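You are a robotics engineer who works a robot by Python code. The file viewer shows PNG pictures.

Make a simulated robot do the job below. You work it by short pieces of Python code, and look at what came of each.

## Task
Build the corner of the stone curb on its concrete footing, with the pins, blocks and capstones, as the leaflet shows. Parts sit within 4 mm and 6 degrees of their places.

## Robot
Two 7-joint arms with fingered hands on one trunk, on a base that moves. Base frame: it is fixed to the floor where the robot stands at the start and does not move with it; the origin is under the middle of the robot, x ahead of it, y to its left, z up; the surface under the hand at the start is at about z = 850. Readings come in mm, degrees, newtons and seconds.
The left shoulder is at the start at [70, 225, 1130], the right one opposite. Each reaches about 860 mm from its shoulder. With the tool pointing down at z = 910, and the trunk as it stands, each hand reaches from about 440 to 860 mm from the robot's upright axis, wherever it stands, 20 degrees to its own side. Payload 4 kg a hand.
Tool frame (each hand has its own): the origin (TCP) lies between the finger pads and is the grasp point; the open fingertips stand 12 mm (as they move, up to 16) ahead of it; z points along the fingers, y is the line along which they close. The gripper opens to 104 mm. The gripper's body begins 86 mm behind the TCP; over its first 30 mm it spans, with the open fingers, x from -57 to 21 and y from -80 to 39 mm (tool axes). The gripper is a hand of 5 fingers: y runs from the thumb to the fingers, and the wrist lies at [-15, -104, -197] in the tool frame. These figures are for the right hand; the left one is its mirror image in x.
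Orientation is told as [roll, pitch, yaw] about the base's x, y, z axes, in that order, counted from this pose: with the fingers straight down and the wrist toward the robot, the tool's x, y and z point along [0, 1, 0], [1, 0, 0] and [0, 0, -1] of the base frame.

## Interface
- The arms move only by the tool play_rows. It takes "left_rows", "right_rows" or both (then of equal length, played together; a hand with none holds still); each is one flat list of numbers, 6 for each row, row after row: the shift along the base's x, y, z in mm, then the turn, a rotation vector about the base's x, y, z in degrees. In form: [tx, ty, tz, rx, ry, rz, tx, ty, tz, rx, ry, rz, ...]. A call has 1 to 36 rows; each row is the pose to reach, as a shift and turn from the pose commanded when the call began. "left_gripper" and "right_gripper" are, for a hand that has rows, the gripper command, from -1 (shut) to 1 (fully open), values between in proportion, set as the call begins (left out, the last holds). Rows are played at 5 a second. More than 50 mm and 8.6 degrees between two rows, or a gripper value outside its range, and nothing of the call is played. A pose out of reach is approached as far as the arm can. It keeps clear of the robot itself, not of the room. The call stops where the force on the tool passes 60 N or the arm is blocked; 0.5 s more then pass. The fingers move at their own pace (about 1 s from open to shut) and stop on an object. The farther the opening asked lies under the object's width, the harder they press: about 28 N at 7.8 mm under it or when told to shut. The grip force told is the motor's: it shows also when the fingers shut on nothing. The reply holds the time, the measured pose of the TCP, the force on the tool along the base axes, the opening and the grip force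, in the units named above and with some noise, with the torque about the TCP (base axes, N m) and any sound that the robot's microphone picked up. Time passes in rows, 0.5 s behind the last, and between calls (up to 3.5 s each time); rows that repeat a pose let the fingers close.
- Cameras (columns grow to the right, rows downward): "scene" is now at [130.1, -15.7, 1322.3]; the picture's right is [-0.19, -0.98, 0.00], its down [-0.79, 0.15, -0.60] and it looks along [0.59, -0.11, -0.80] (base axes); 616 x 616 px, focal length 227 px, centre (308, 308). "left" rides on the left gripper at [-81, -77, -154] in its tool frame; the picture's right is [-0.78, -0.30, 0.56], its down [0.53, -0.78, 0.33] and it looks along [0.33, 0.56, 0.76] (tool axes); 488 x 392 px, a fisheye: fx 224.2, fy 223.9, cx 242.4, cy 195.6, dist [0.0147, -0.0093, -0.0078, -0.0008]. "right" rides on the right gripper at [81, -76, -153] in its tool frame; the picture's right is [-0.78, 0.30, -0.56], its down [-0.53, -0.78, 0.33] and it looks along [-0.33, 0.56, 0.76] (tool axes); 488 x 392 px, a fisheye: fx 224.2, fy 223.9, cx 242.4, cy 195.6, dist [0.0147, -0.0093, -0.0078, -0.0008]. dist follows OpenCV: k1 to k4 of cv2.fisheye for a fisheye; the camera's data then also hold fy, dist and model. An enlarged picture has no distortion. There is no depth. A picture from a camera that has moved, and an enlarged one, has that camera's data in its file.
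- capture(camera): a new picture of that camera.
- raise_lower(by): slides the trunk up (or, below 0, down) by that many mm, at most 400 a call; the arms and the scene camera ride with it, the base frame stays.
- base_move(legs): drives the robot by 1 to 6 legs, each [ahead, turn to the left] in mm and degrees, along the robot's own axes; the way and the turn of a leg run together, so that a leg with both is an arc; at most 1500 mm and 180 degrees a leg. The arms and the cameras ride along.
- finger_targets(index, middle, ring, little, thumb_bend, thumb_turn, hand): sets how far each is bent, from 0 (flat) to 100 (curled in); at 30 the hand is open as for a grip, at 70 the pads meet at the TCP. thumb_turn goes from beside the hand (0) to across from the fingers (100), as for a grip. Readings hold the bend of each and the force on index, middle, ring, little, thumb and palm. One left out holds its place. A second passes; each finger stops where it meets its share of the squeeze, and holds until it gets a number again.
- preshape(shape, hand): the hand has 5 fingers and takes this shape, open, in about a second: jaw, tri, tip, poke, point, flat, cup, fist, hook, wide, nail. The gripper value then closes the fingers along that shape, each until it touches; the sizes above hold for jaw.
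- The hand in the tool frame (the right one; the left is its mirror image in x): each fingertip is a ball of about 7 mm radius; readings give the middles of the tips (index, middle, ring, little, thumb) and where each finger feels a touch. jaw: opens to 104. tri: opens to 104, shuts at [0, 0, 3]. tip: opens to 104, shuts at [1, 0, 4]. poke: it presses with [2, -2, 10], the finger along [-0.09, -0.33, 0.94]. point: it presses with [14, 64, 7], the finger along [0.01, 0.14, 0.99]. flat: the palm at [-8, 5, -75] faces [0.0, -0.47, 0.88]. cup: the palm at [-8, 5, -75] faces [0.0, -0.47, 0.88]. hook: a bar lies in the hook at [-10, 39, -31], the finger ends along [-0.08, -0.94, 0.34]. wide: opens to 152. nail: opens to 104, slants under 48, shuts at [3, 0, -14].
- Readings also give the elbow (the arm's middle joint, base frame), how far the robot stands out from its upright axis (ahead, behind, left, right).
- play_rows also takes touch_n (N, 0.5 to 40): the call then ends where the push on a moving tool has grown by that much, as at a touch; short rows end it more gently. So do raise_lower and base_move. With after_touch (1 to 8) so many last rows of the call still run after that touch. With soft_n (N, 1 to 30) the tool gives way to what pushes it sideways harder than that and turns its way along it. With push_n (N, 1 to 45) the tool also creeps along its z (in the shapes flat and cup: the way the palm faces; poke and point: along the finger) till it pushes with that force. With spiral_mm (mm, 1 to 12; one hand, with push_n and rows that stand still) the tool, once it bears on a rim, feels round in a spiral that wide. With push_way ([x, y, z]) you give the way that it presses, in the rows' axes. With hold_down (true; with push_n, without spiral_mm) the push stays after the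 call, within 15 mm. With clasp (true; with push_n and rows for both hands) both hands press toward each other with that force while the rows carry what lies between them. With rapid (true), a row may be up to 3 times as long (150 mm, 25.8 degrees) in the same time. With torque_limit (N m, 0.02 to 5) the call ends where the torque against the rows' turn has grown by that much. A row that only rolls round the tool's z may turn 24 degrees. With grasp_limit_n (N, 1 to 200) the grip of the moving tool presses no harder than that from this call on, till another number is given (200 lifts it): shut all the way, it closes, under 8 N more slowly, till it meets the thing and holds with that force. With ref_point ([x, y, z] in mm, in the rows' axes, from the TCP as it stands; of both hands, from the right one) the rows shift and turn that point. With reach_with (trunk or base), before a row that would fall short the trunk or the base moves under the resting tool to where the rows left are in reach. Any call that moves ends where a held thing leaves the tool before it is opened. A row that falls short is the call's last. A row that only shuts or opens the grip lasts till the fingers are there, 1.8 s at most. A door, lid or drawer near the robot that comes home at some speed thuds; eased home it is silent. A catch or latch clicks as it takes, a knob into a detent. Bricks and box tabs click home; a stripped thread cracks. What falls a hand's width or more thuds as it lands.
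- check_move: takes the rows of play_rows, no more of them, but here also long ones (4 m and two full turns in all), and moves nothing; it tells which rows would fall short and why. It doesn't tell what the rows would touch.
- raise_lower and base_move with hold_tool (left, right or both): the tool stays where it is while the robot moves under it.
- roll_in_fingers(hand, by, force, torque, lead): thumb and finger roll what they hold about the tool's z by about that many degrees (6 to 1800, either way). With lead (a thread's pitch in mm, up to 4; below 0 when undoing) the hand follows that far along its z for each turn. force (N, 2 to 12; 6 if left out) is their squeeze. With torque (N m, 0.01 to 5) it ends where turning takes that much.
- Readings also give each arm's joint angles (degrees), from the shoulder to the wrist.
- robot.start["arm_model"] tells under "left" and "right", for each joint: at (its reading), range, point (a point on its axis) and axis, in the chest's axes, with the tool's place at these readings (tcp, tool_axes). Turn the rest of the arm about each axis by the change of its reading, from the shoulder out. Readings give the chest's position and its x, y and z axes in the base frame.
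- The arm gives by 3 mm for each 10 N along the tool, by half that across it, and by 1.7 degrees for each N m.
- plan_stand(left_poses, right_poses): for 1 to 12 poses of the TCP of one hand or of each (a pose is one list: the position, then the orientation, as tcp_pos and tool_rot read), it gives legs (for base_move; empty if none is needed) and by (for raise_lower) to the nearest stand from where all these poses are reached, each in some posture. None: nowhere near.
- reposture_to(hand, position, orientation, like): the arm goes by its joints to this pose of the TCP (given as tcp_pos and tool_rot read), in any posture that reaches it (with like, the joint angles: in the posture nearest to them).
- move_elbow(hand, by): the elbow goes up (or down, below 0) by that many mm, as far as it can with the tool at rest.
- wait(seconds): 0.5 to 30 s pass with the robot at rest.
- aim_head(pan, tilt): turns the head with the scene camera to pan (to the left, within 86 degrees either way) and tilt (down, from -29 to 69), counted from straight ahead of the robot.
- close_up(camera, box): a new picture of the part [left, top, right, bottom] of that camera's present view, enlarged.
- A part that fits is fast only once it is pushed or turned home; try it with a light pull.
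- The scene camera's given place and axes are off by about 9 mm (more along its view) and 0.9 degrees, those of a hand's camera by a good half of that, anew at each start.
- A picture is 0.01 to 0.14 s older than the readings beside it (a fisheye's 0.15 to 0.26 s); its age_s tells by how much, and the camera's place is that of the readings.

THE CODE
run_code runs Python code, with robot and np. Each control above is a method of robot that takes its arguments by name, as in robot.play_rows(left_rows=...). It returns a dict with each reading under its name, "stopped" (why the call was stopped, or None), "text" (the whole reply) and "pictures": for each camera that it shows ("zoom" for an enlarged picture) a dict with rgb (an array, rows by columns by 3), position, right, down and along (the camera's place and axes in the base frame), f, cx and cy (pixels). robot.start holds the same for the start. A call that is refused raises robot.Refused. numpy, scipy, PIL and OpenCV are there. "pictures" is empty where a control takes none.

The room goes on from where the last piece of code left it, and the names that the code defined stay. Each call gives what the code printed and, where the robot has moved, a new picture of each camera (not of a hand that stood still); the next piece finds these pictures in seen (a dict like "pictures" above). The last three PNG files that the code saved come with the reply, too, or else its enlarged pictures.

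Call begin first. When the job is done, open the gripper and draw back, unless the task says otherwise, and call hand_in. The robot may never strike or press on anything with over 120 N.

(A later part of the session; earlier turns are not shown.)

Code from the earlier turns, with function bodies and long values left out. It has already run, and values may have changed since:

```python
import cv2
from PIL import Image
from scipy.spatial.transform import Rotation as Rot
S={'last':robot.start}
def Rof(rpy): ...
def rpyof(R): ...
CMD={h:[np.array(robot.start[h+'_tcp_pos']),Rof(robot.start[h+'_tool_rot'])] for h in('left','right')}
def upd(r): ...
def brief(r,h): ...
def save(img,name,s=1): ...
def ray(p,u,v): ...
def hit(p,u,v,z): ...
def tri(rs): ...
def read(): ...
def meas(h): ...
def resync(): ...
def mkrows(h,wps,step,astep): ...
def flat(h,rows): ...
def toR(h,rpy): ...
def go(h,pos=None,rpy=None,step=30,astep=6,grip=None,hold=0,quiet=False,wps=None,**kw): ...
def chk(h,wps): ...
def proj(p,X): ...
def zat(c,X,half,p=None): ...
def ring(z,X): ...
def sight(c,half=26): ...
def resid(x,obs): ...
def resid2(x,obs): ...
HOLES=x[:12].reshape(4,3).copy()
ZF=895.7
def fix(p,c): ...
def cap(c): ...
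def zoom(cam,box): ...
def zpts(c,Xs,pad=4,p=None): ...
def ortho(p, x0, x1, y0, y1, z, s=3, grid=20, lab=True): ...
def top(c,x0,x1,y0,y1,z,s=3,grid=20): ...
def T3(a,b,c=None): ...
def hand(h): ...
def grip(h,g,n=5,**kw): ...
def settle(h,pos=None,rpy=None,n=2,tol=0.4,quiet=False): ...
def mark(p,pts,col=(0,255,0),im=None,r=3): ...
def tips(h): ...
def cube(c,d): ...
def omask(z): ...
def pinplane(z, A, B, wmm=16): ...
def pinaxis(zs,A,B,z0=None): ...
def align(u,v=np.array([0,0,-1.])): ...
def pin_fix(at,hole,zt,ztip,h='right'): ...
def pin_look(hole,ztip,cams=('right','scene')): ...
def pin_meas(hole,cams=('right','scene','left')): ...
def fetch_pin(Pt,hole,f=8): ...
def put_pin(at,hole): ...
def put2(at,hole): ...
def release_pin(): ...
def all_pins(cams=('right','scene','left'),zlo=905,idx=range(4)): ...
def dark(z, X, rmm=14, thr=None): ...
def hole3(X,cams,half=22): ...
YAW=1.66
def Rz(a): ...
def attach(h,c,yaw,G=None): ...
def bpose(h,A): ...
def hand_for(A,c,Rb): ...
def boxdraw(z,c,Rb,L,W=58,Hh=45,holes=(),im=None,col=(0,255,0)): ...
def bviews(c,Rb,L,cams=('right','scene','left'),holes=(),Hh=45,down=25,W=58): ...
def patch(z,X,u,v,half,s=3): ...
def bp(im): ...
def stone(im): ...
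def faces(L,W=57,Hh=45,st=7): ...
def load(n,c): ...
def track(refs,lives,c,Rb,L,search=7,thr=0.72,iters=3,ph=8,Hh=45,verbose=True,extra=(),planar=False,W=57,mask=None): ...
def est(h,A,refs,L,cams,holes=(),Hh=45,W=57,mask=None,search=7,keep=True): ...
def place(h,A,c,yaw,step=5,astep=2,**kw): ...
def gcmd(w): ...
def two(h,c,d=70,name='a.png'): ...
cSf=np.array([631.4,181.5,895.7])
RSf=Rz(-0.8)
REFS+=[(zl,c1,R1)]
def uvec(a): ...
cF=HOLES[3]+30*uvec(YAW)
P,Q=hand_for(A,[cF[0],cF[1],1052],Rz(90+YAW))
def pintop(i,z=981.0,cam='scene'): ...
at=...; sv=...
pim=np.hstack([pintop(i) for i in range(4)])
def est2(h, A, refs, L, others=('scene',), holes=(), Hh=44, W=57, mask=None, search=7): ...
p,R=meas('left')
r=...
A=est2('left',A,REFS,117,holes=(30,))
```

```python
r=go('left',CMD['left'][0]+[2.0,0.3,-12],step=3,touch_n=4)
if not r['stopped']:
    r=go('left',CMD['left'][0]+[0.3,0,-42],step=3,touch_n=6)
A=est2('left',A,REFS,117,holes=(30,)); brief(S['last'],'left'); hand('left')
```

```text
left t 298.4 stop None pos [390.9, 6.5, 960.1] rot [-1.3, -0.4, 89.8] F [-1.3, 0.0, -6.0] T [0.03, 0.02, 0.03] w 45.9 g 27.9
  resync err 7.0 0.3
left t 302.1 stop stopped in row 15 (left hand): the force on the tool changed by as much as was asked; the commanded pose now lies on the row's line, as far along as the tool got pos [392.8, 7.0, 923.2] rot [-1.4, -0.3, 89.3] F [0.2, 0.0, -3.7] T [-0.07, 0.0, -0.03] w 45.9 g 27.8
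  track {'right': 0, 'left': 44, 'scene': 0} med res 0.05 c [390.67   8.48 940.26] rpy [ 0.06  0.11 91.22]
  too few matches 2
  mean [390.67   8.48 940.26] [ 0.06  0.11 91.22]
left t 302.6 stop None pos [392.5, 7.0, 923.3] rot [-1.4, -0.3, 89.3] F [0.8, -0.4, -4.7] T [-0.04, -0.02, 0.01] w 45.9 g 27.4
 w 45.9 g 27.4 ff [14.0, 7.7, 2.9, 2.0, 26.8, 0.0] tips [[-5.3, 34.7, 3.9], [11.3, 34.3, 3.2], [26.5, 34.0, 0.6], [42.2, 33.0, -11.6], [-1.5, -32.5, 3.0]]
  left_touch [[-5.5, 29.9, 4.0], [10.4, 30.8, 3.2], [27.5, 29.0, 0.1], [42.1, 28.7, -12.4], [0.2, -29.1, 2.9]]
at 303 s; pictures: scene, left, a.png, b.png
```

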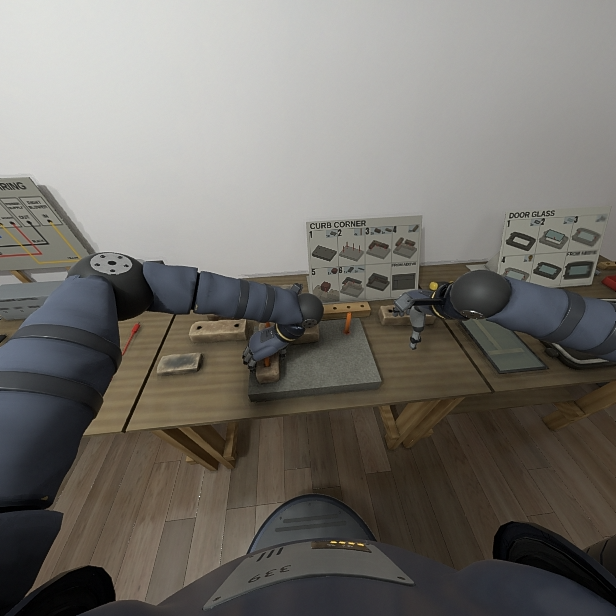

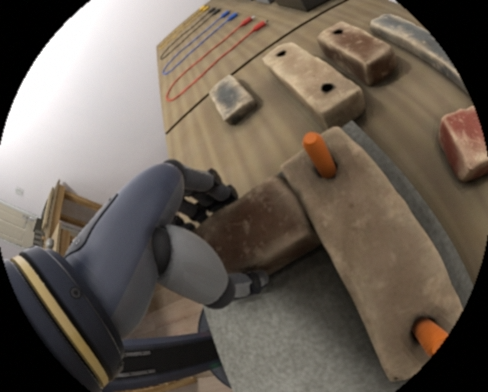

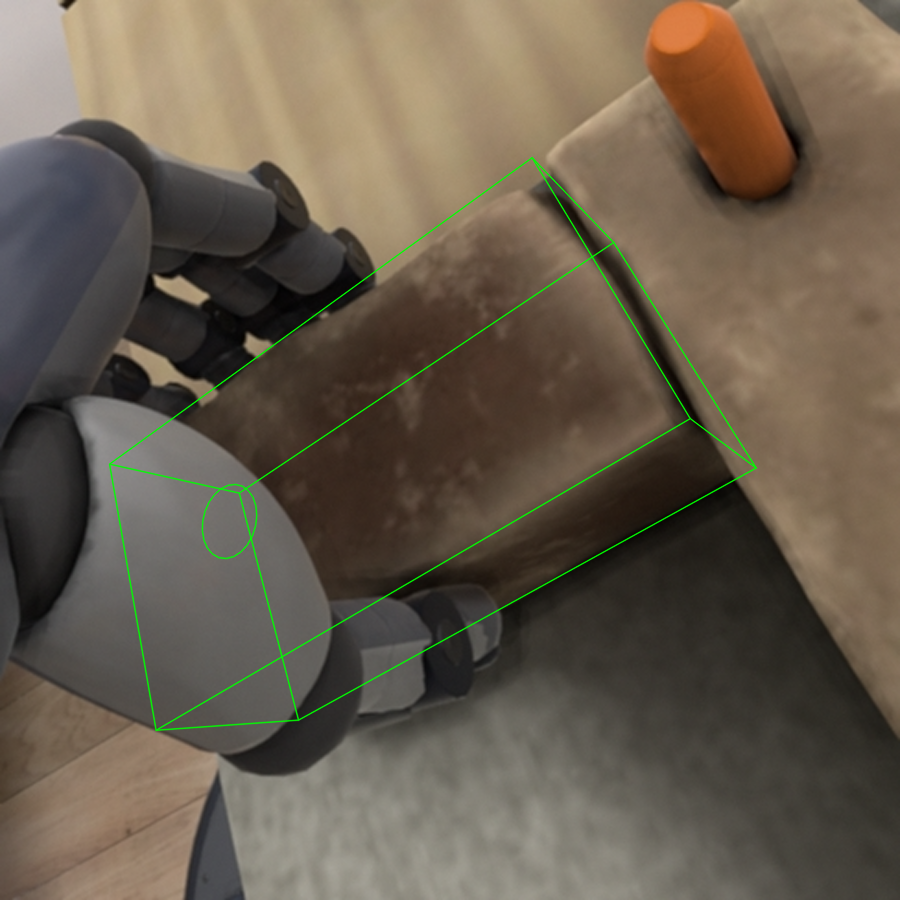

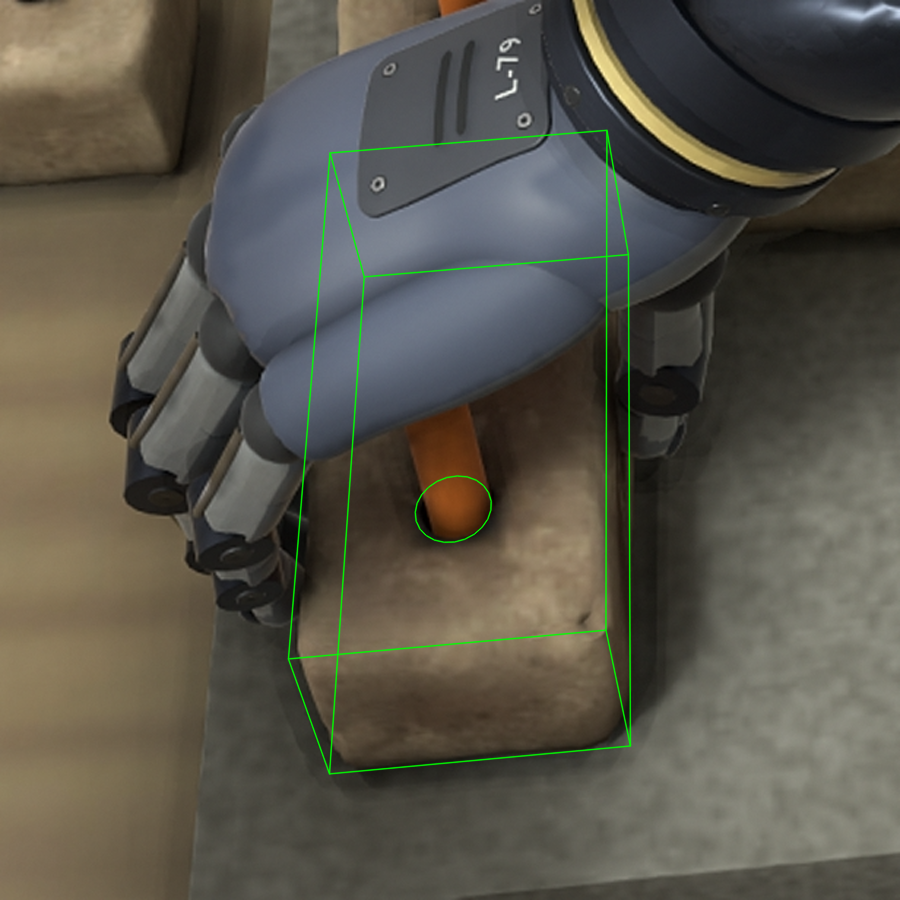

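```python
go('left',CMD['left'][0]+[0,0,-1.5],step=1,hold=2)
grip('left',gcmd(80),n=5)
go('left',CMD['left'][0]+[0,0,115],step=15)
go('right',[380,-450,1080],[0,0,0])
go('left',wps=[([430,130,1040],[0,0,45]),([560,190,1020],[0,0,-0.8])],step=30,grip=gcmd(74))
go('left',[631,181.5,930],step=15); settle('left',n=1); hand('left')
zl,zsx=two('left',cSf+[0,0,0],65)
c,Rb=np.r_[cF[:2],940],Rz(90+YAW); z=bviews(c,Rb,117,('scene',),(30,),44,0)['scene']; track(REFS,[z],c,Rb,117,planar=True)
zl,zsx=two('left',cSf+[0,0,0],65,'b.png')
```

```text
left t 303.5 stop None pos [392.4, 7.1, 923.0] rot [-1.6, -0.3, 89.2] F [2.2, -0.2, -0.4] T [-0.12, -0.02, -0.01] w 45.8 g 28.1
left t 306.3 stop None pos [390.4, 5.8, 922.9] rot [-1.6, -0.3, 89.2] F [-0.2, -0.5, 0.1] T [-0.04, -0.01, -0.03] w 79.8 g 0.0
 w 79.8 g 0.0 ff [0.1, 0.0, 0.0, 0.0, 0.0, 0.1] tips [[-5.8, 46.3, 3.8], [10.7, 46.6, 3.7], [28.0, 48.1, -0.1], [41.8, 49.4, -15.2], [0.0, -47.7, 2.6]]
  left_touch [[-5.2, 29.5, 4.2], [11.1, 28.4, 4.0], [27.0, 28.8, 0.5], [41.8, 27.9, -12.9], [0.0, -29.1, 3.2]]
left t 308.9 stop None pos [391.6, 5.9, 1035.6] rot [-1.6, -0.3, 89.2] F [0.7, -0.2, 0.2] T [-0.01, 0.0, -0.01] w 79.8 g 0.1
right t 310.4 stop None pos [379.9, -449.2, 1080.5] rot [0.1, 0.0, 0.2] F [0.2, 0.3, -0.1] T [0.01, 0.0, -0.02] w 87.2 g 0.2
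left t 314.2 stop None pos [558.0, 190.4, 1020.2] rot [-0.2, -0.1, -0.7] F [-0.2, -0.8, -0.4] T [0.01, 0.02, 0.01] w 76.5 g 0.0
left t 316.4 stop None pos [629.1, 180.8, 928.4] rot [-0.2, -0.1, -0.6] F [0.1, -0.2, -0.7] T [0.0, 0.01, -0.02] w 76.5 g 0.3
left t 318.2 stop None pos [632.7, 182.2, 931.8] rot [0.1, -0.1, -0.8] F [0.2, -0.5, -0.1] T [0.0, -0.02, -0.01] w 76.5 g 0.1
 w 76.5 g 0.1 ff [0.1, 0.0, 0.0, 0.0, 0.0, 0.1] tips [[-6.0, 43.6, 3.8], [10.4, 44.0, 4.4], [28.2, 46.2, 0.3], [41.9, 44.8, -13.3], [0.1, -44.6, 2.6]]
  left_touch [[-5.2, 29.5, 4.2], [11.1, 28.4, 4.0], [27.0, 28.8, 0.5], [41.8, 27.9, -12.9], [0.0, -29.1, 3.2]]
  track {'right': 0, 'left': 0, 'scene': 35} med res 0.27 c [390.84   7.7  940.  ] rpy [ 0.    0.   91.35]
at 318 s; pictures: scene, right, left, a.png, b.png
```

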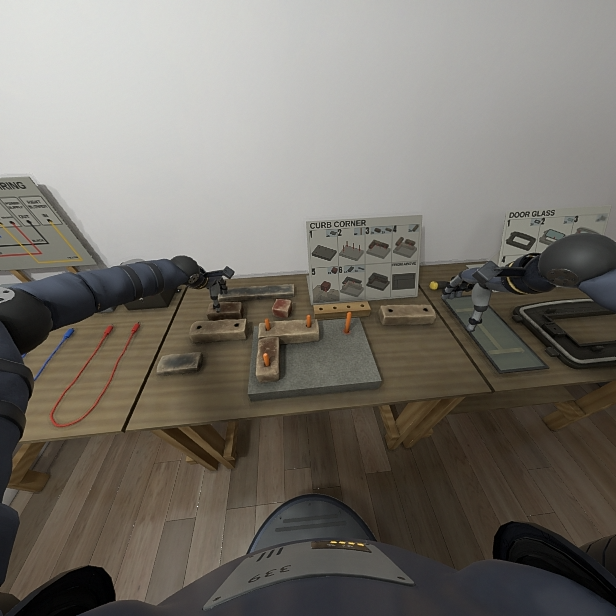

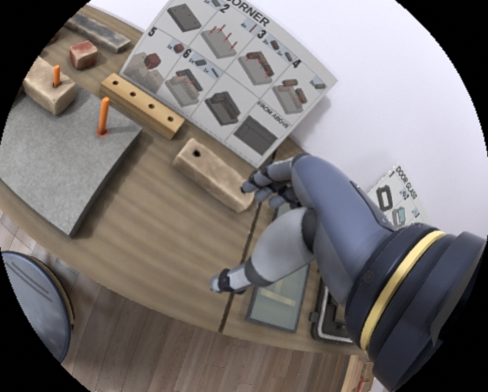

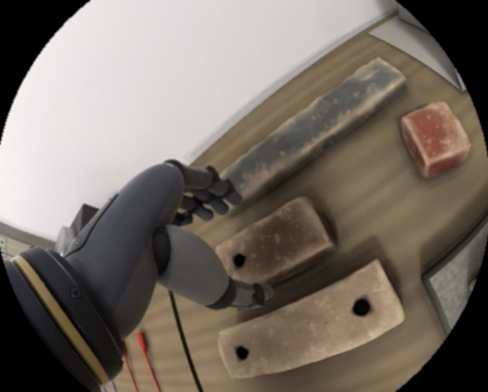

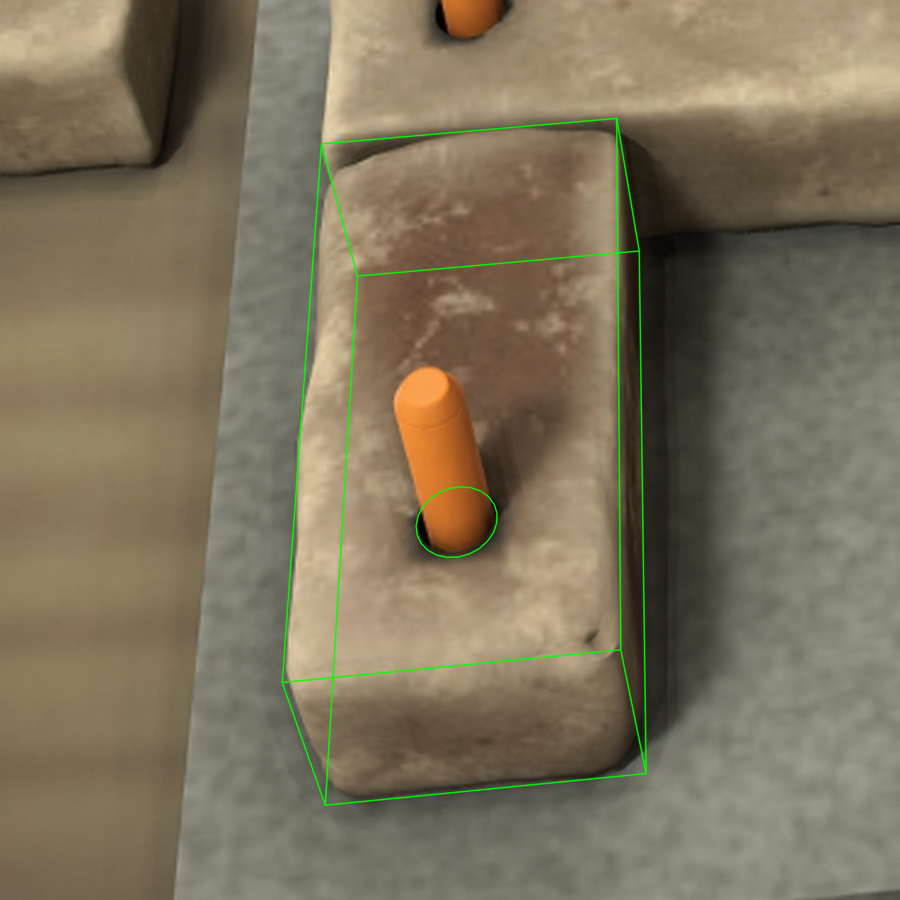

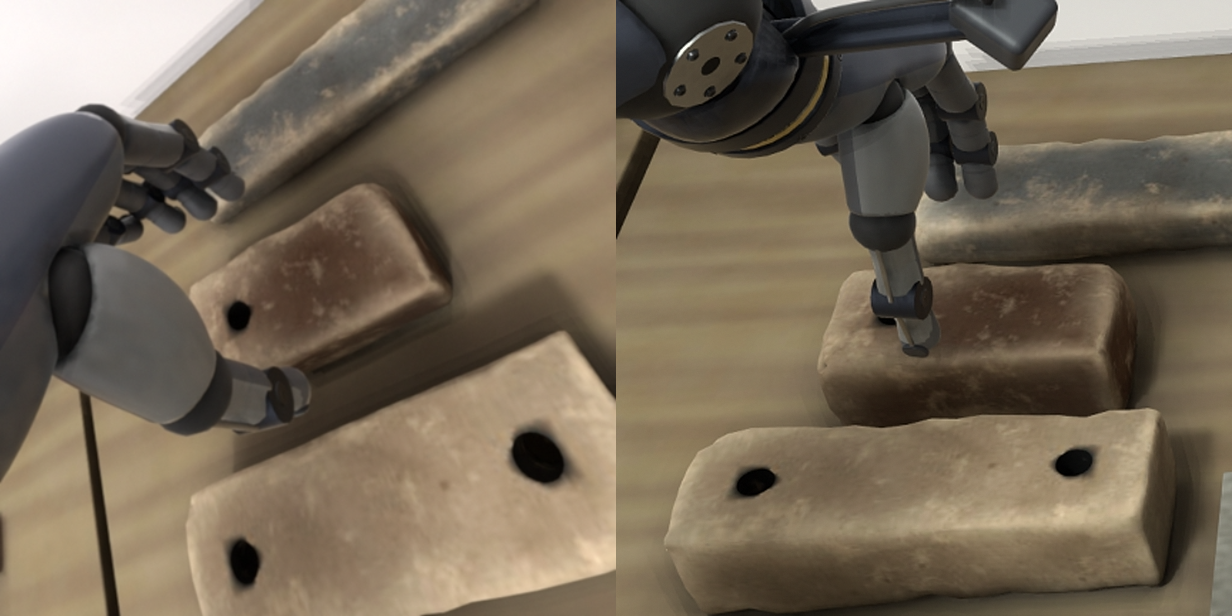

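```python
r=go('left',[630.5,181.5,877],step=6,touch_n=5)
assert not r['stopped']
grip('left',-1,n=8)
zl,zsx=two('left',cSf+[0,0,-15],55)
c1,R1=track(REFS,[zl],cSf,RSf,117,planar=True); c2,R2=track(REFS,[zsx],cSf,RSf,117,planar=True)
p,R=meas('left'); A=(R.T@(c1-p),R.T@R1)
go('left',CMD['left'][0]+[0,0,55],step=6); hand('left')
go('left',[600,175,1032],step=20)
cI=np.array([380,-185,ZF+44.3])
P,Q=hand_for(A,cI+[0,0,112],Rz(-90))
chk('left',[([440,20,1036],[0,0,-45]),(P,Q),(P+[0,0,-112],Q)]);
```

```text
left t 321.0 stop None pos [630.6, 181.5, 878.1] rot [0.1, -0.1, -0.8] F [0.3, 0.1, 0.5] T [0.05, 0.0, -0.02] w 76.5 g 0.0
left t 324.4 stop None pos [631.0, 182.2, 877.3] rot [0.1, -0.1, -0.9] F [-0.8, 1.3, -0.3] T [0.01, 0.02, -0.03] w 47.4 g 28.2
 w 47.4 g 28.2 ff [14.2, 8.7, 3.6, 0.0, 26.9, 0.0] tips [[-5.7, 33.8, 4.0], [10.7, 34.9, 3.9], [27.1, 34.3, 0.6], [43.4, 41.0, -12.4], [-0.1, -33.3, 2.7]]
  left_touch [[-5.8, 30.1, 3.7], [11.4, 30.1, 4.4], [27.1, 29.5, 1.0], None, [-0.2, -29.0, 3.1]]
  track {'right': 0, 'left': 49, 'scene': 0} med res 0.19 c [631.9  181.91 895.7 ] rpy [ 0.    0.   -0.37]
  track {'right': 0, 'left': 0, 'scene': 43} med res 0.03 c [630.59 181.69 895.7 ] rpy [ 0.    0.   -0.33]
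left t 327.3 stop None pos [630.6, 181.3, 932.2] rot [0.1, 0.0, -0.8] F [0.6, 0.0, -7.5] T [0.0, 0.02, 0.03] w 47.0 g 28.3
 w 47.0 g 28.3 ff [14.0, 8.7, 4.2, 0.1, 27.0, 0.0] tips [[-5.7, 33.8, 4.0], [10.7, 34.9, 3.9], [27.5, 34.8, 0.2], [43.4, 41.0, -12.4], [-0.1, -33.3, 2.7]]
  left_touch [[-6.1, 30.2, 4.2], [11.0, 30.8, 3.9], [28.6, 30.4, 0.4], None, [-0.1, -27.4, 3.2]]
left t 328.9 stop None pos [600.9, 173.8, 1032.9] rot [0.1, -0.1, -0.8] F [0.3, 0.2, -6.1] T [0.02, 0.02, 0.01] w 46.4 g 28.1
every row is in reach
left fingertips at the last pose, as now bent (base frame): [[374.0, -218.0, 918.0], [391.0, -219.0, 918.0], [408.0, -219.0, 923.0], [423.0, -225.0, 935.0], [383.0, -151.0, 919.0]]
at 329 s; pictures: scene, left, a.png
```

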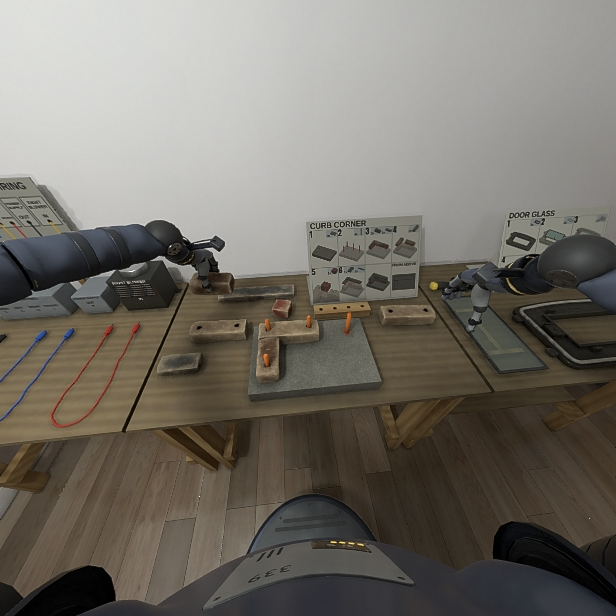

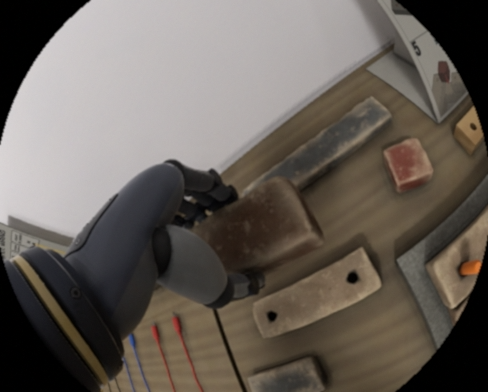

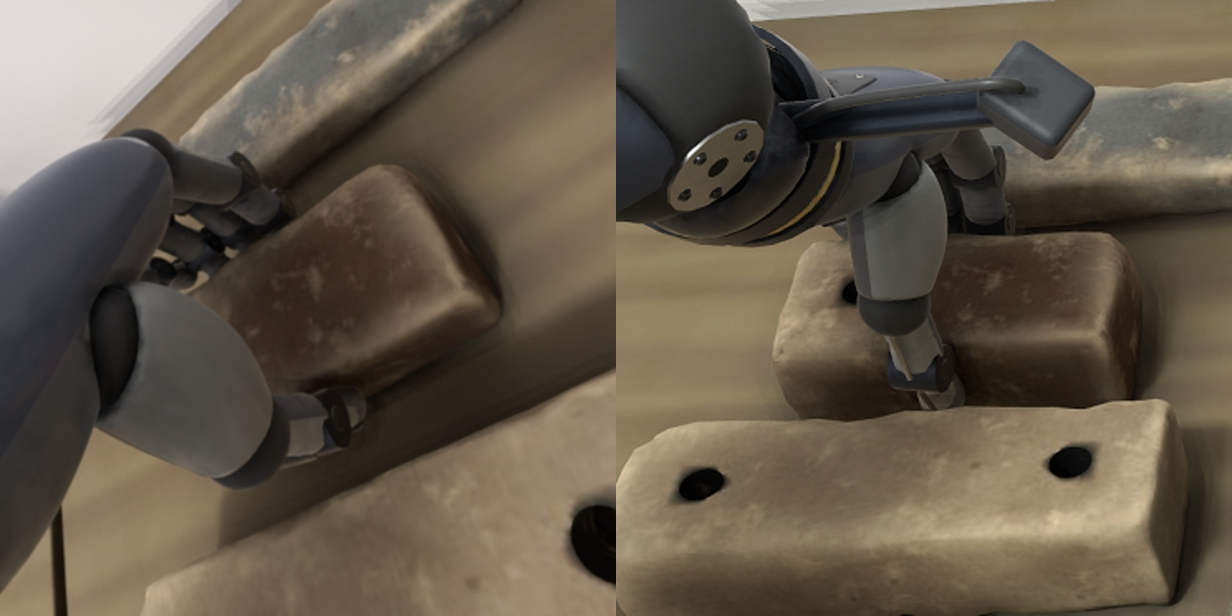

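```python
go('left',wps=[([440,20,1036],[0,0,-45]),(P,Q)],step=22); print(S['last']['left_elbow'])
go('left',P+[0,0,-95],step=12); print(S['last']['left_elbow'])
r=go('left',P+[0,0,-118],step=3,touch_n=5)
go('left',CMD['left'][0]+[0,0,-1],step=1,hold=1)
print(bpose('left',A)[0])
grip('left',gcmd(82),n=5)
go('left',CMD['left'][0]+[0,0,125],step=15)
go('left',[400,200,1090],[0,0,0]); read()
z=bviews(cI,Rz(-90),117,('scene',),(30,),44,0)['scene']; cI2,RI2=track(REFS,[z],cI,Rz(-90),117,planar=True); save(boxdraw(z,cI2,RI2,117,58,44,(30,)),'a.png')
```

```text
left t 334.3 stop None pos [381.1, -184.0, 1035.4] rot [-0.1, -0.3, -90.3] F [0.2, 0.5, -5.9] T [0.01, -0.01, -0.02] w 46.0 g 27.9
[291.6, 209.8, 1269.2]
left t 336.4 stop None pos [380.0, -184.4, 938.2] rot [0.0, -0.3, -90.3] F [0.2, 0.5, -7.1] T [0.02, -0.02, 0.0] w 46.0 g 27.5
[293.4, 203.4, 1214.5]
  resync err 7.0 0.4
left t 338.4 stop stopped in row 8 (left hand): the force on the tool changed by as much as was asked; the commanded pose now lies on the row's line, as far along as the tool got pos [380.1, -184.1, 922.6] rot [-0.2, -0.2, -90.3] F [-0.4, 0.5, -4.8] T [0.08, 0.04, -0.03] w 46.0 g 28.0
left t 338.9 stop None pos [380.6, -184.2, 922.5] rot [0.2, -0.1, -90.6] F [-0.4, 0.3, -3.7] T [0.06, 0.06, -0.02] w 46.0 g 27.9
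[ 380.28 -185.1   940.9 ]
left t 340.9 stop None pos [380.5, -183.6, 922.7] rot [0.3, -0.2, -90.5] F [-0.6, 0.9, -0.1] T [0.03, 0.02, -0.03] w 82.6 g 0.1
 w 82.6 g 0.1 ff [0.0, 0.0, 0.2, 0.0, 0.0, 0.0] tips [[-6.2, 48.1, 3.9], [10.7, 47.9, 4.1], [27.9, 47.7, -0.8], [43.7, 49.4, -15.1], [0.0, -49.0, 3.4]]
  left_touch [[-6.3, 30.2, 3.2], [11.4, 29.9, 4.1], [27.5, 29.8, 0.0], None, [1.1, -28.4, 3.8]]
left t 343.1 stop None pos [380.2, -185.1, 1048.3] rot [0.4, -0.3, -90.4] F [0.6, -0.5, -0.1] T [0.01, -0.01, -0.03] w 82.6 g 0.0
left t 346.9 stop None pos [400.9, 200.2, 1091.6] rot [0.3, 0.1, -0.2] F [0.9, 0.8, 0.0] T [0.0, -0.01, 0.0] w 82.6 g 0.0
  track {'right': 0, 'left': 0, 'scene': 51} med res 0.13 c [ 379.86 -184.28  940.  ] rpy [  0.     0.   -90.16]
at 347 s; pictures: scene, left, a.png
```

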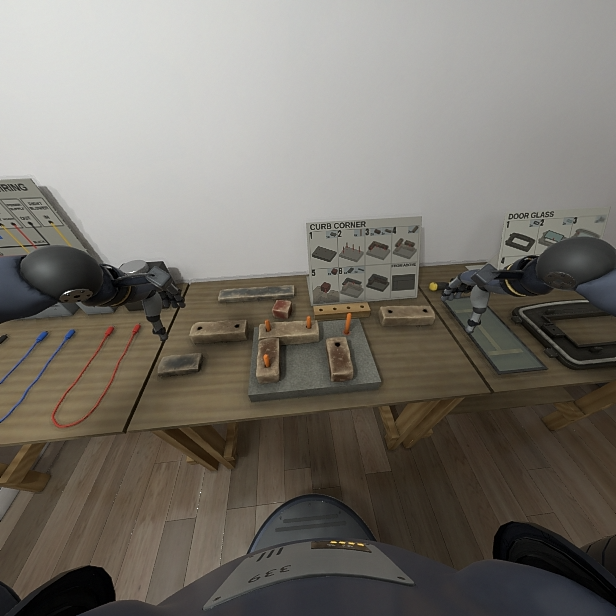

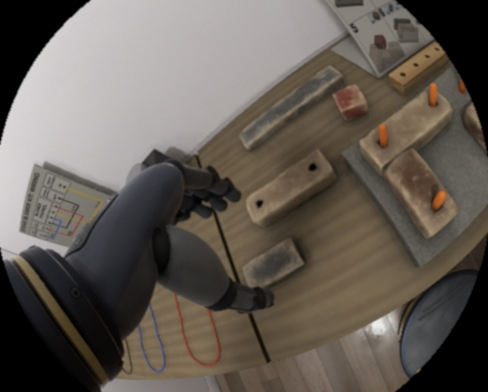

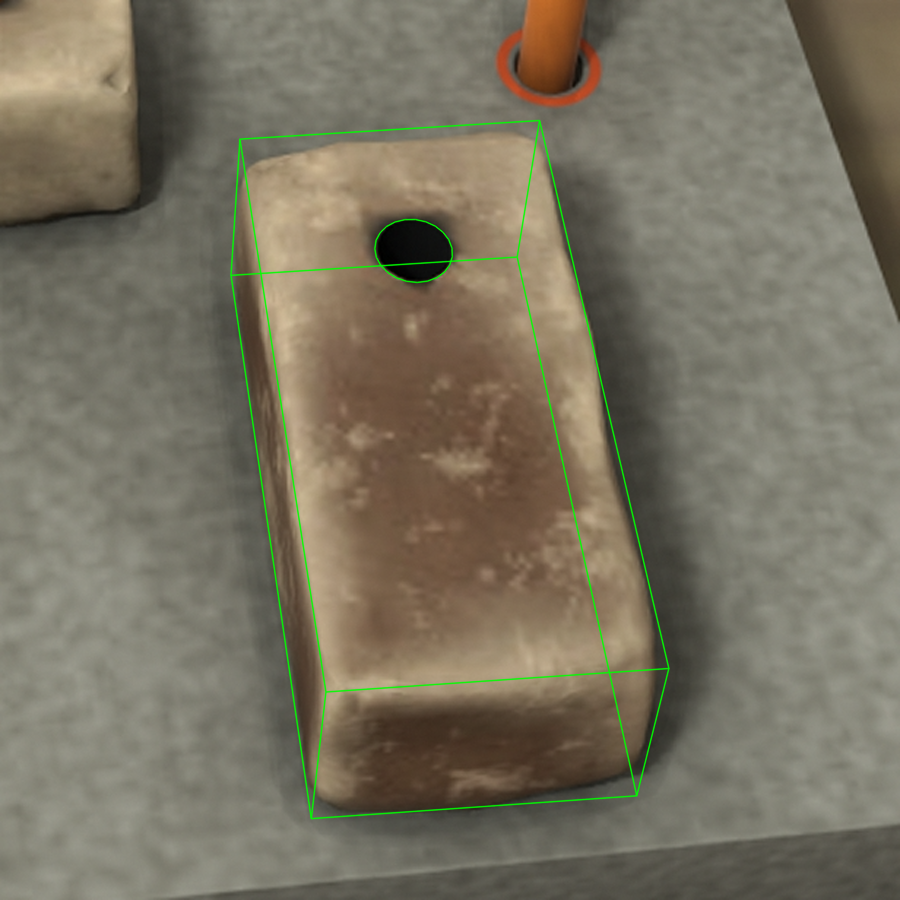

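```python
REFS+=[(z,cI2,RI2)]
chk('right',[([380,-300,1050],[0,0,45]),([380,-185.5,1020],[0,0,90]),([380,-185.5,922],[0,0,90])])
go('right',wps=[([380,-300,1050],[0,0,45]),([380,-185.5,1020],[0,0,90])],grip=gcmd(80))
go('right',[380,-185.5,965],step=15); settle('right',n=1)
r=go('right',[380,-185.5,922],step=8,touch_n=5); assert not r['stopped']
grip('right',-1,n=8)
zl,zsx=two('right',cI2+[0,0,-15],55)
c1,R1=track(REFS,[zl],cI2,RI2,117,planar=True); c2,R2=track(REFS,[zsx],cI2,RI2,117,planar=True)
REFS+=[(zl,c1,R1)]
p,R=meas('right'); A=(R.T@(c1-p),R.T@R1)
```

```text
every row is in reach
right fingertips at the last pose, as now bent (base frame): [[373.0, -134.0, 918.0], [390.0, -134.0, 918.0], [407.0, -134.0, 921.0], [422.0, -133.0, 938.0], [379.0, -235.0, 919.0]]
right t 350.9 stop None pos [379.2, -184.8, 1019.2] rot [0.2, 0.0, 89.8] F [0.3, -0.3, -0.1] T [0.02, 0.01, 0.04] w 81.8 g 0.0
right t 352.1 stop None pos [378.7, -184.5, 964.2] rot [0.2, -0.1, 89.9] F [0.4, -0.2, -0.6] T [0.04, 0.03, 0.02] w 81.8 g 0.1
right t 353.5 stop None pos [380.3, -185.7, 966.0] rot [0.1, 0.1, 90.2] F [-0.2, 0.3, 0.7] T [0.01, 0.01, 0.02] w 81.8 g 0.0
right t 355.6 stop None pos [379.5, -185.9, 922.3] rot [0.1, 0.1, 90.2] F [0.6, 0.2, -0.1] T [-0.02, 0.0, 0.01] w 81.8 g 0.1
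right t 358.5 stop None pos [379.7, -186.0, 922.4] rot [0.1, 0.1, 90.4] F [-0.3, -0.6, -0.7] T [-0.04, 0.05, 0.09] w 46.8 g 27.7
 w 46.8 g 27.7 ff [14.5, 8.5, 4.1, 0.0, 27.7, 0.1] tips [[5.5, 33.5, 4.4], [-11.4, 33.4, 4.0], [-28.5, 33.0, 0.5], [-42.0, 36.7, -13.1], [0.0, -33.7, 2.6]]
  right_touch [[5.9, 28.2, 3.8], [-11.0, 28.8, 4.0], [-27.1, 29.1, -0.5], None, [0.8, -30.6, 2.8]]
  track {'right': 39, 'left': 0, 'scene': 0} med res 0.15 c [ 380.55 -184.68  940.  ] rpy [  0.     0.   -90.08]
  track {'right': 0, 'left': 0, 'scene': 61} med res 0.02 c [ 379.78 -184.88  940.  ] rpy [  0.     0.   -90.29]
at 359 s; pictures: scene, right, a.png
```

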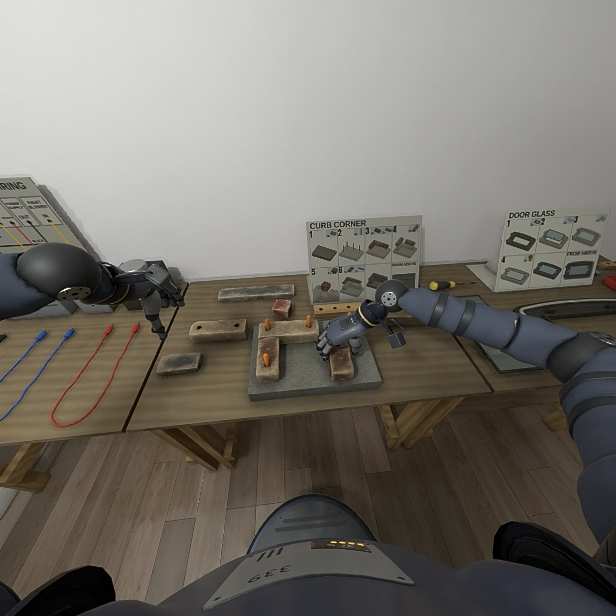

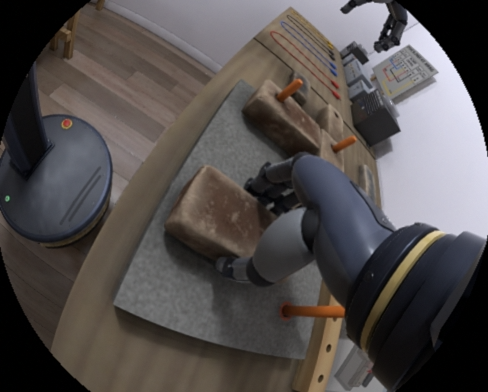

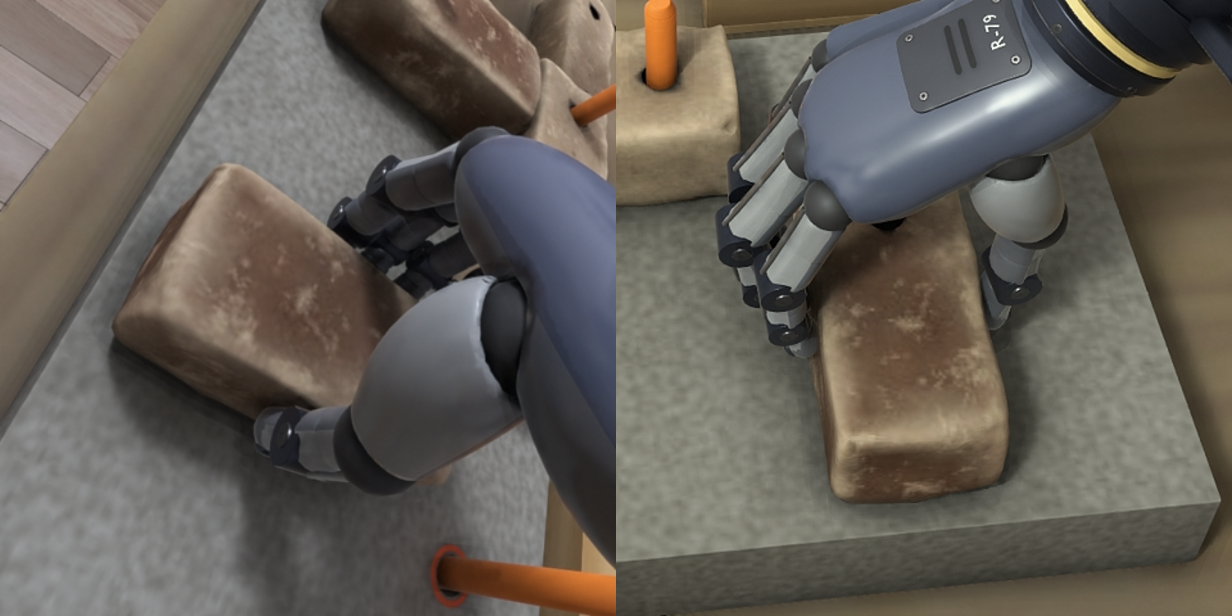

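```python
cRt=HOLES[2]+30*uvec(90+YAW); print(cRt)
go('right',CMD['right'][0]+[0,0,20],step=5); go('right',[380,-186,1032],step=20)
P,Q=hand_for(A,[cRt[0],cRt[1],1050],Rz(180+YAW))
go('right',wps=[([420,-195,1034],[0,0,45]),(P,Q)],step=20)
A=est2('right',A,REFS,117,holes=(30,))
place('right',A,[cRt[0]-0.3,cRt[1]-0.2,1031],180+YAW,hold=1)
A=est2('right',A,REFS,117,holes=(30,))
```

```text
[ 486.12 -199.2   895.7 ]
right t 359.8 stop None pos [380.5, -185.4, 942.5] rot [0.1, -0.1, 90.3] F [0.7, 0.3, -6.6] T [0.02, -0.02, 0.0] w 46.2 g 28.2
right t 361.2 stop None pos [381.1, -186.0, 1033.3] rot [0.1, -0.1, 90.3] F [0.4, -0.2, -5.8] T [0.0, -0.05, -0.01] w 45.5 g 27.9
right t 365.0 stop None pos [484.8, -197.4, 1032.3] rot [0.1, 0.1, 2.4] F [-0.7, 0.1, -6.2] T [-0.03, 0.01, 0.01] w 45.1 g 27.7
  track {'right': 47, 'left': 0, 'scene': 0} med res 0.03 c [ 485.76 -197.25 1047.75] rpy [   1.53   -0.08 -178.63]
  track {'right': 0, 'left': 0, 'scene': 46} med res 0.31 c [ 485.96 -195.46 1047.75] rpy [   1.53   -0.08 -179.49]
  mean [ 485.86 -196.35 1047.75] [   1.53   -0.08 -179.06]
right t 367.1 stop None pos [486.5, -201.9, 1015.3] rot [1.5, 0.2, 3.0] F [0.1, -0.6, -6.7] T [-0.01, 0.01, -0.03] w 45.0 g 27.9
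  track {'right': 47, 'left': 0, 'scene': 0} med res 0.04 c [ 484.89 -199.97 1031.44] rpy [   0.32   -0.21 -178.3 ]
  track {'right': 0, 'left': 0, 'scene': 48} med res 0.29 c [ 486.67 -199.14 1031.44] rpy [   0.32   -0.21 -179.  ]
  mean [ 485.78 -199.55 1031.44] [   0.32   -0.21 -178.65]
at 368 s; pictures: scene, right, a.png, b.png
```

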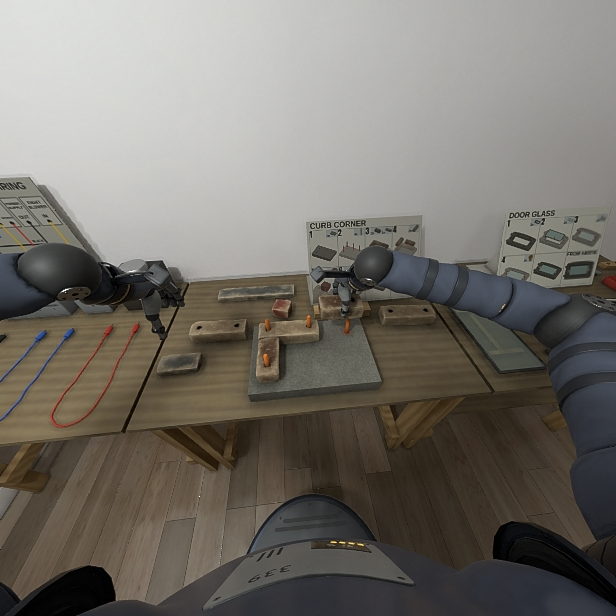

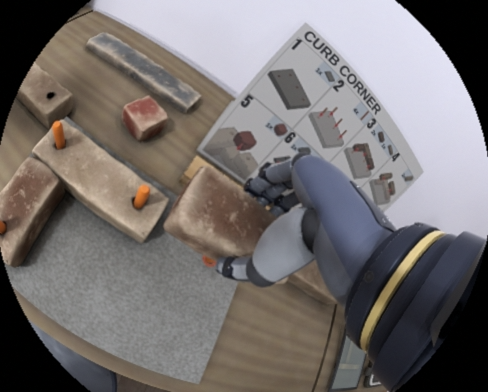

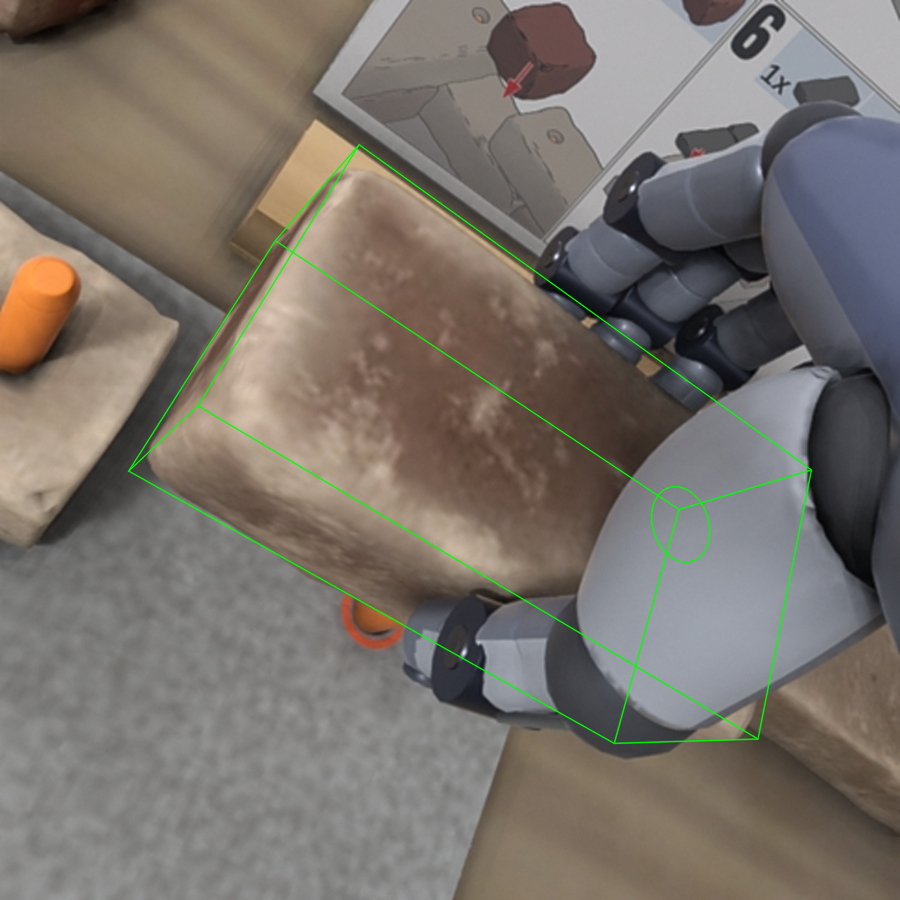

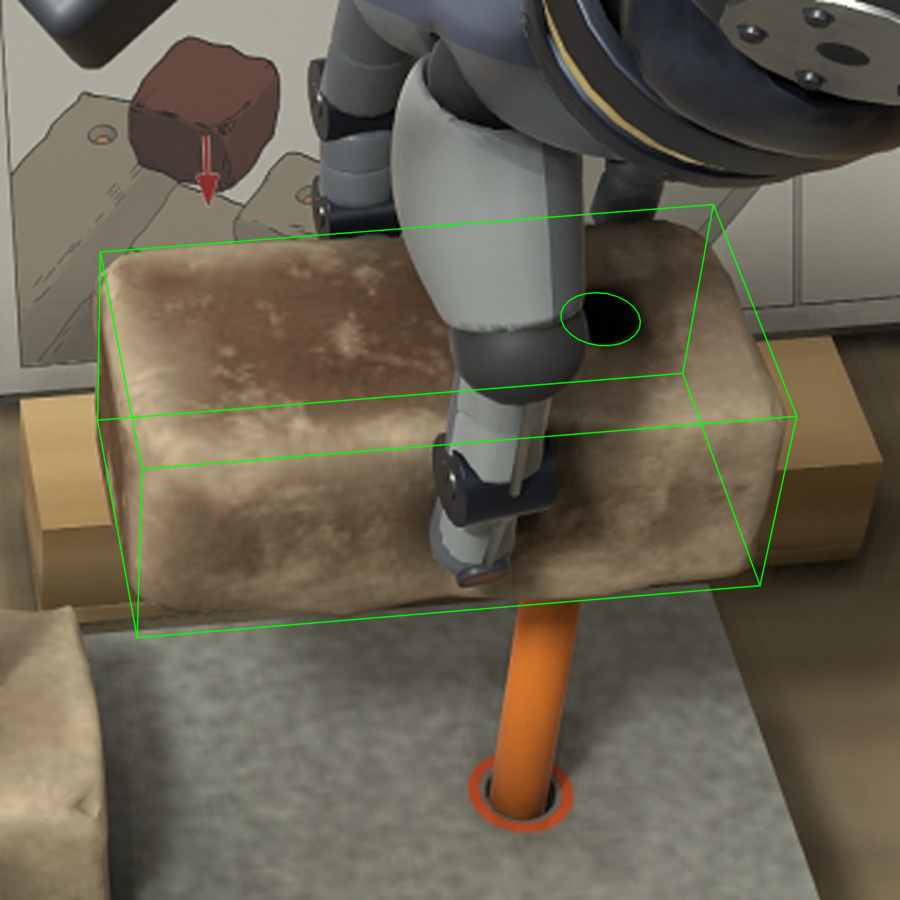

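```python
r=go('right',CMD['right'][0]+[0,0,-22],step=2,touch_n=3.5)
if not r['stopped']:
    r=go('right',CMD['right'][0]+[0,-0.5,-30],step=3,touch_n=4)
if not r['stopped']:
    r=go('right',CMD['right'][0]+[0.3,0.5,-44],step=3,touch_n=6)
A=est2('right',A,REFS,117,holes=(30,)); brief(S['last'],'right'); hand('right')
```

```text
right t 370.1 stop None pos [486.0, -199.5, 994.8] rot [1.5, 0.2, 2.8] F [-0.1, 0.3, -6.8] T [0.0, -0.01, -0.01] w 45.0 g 27.9
right t 372.6 stop None pos [484.9, -201.3, 964.3] rot [1.4, 0.1, 2.9] F [-0.5, -0.8, -5.2] T [-0.01, -0.03, -0.01] w 45.2 g 28.5
right t 375.9 stop None pos [485.6, -200.1, 924.0] rot [1.6, 0.0, 2.8] F [1.0, -0.7, -0.9] T [0.03, 0.08, 0.01] w 45.2 g 27.8
  track {'right': 47, 'left': 0, 'scene': 0} med res 0.03 c [ 485.62 -198.42  939.74] rpy [  -0.24   -0.01 -178.29]
  track {'right': 0, 'left': 0, 'scene': 39} med res 0.26 c [ 485.87 -198.52  939.74] rpy [  -0.24   -0.01 -178.89]
  mean [ 485.75 -198.47  939.74] [  -0.24   -0.01 -178.59]
right t 376.4 stop None pos [485.5, -200.1, 923.9] rot [1.5, 0.2, 3.0] F [2.5, -0.9, 1.2] T [0.03, 0.01, 0.04] w 45.2 g 27.8
 w 45.2 g 27.8 ff [14.4, 8.2, 3.8, 3.1, 27.9, 0.0] tips [[5.6, 34.2, 4.5], [-10.0, 33.0, 3.4], [-26.9, 31.6, -0.1], [-43.2, 32.0, -12.5], [0.3, -35.5, 3.0]]
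  right_touch [[5.8, 29.5, 4.9], [-11.3, 28.0, 4.4], [-26.6, 28.3, 0.1], [-43.3, 27.5, -13.0], [0.4, -30.2, 2.8]]
at 376 s; pictures: scene, right, a.png, b.png
```

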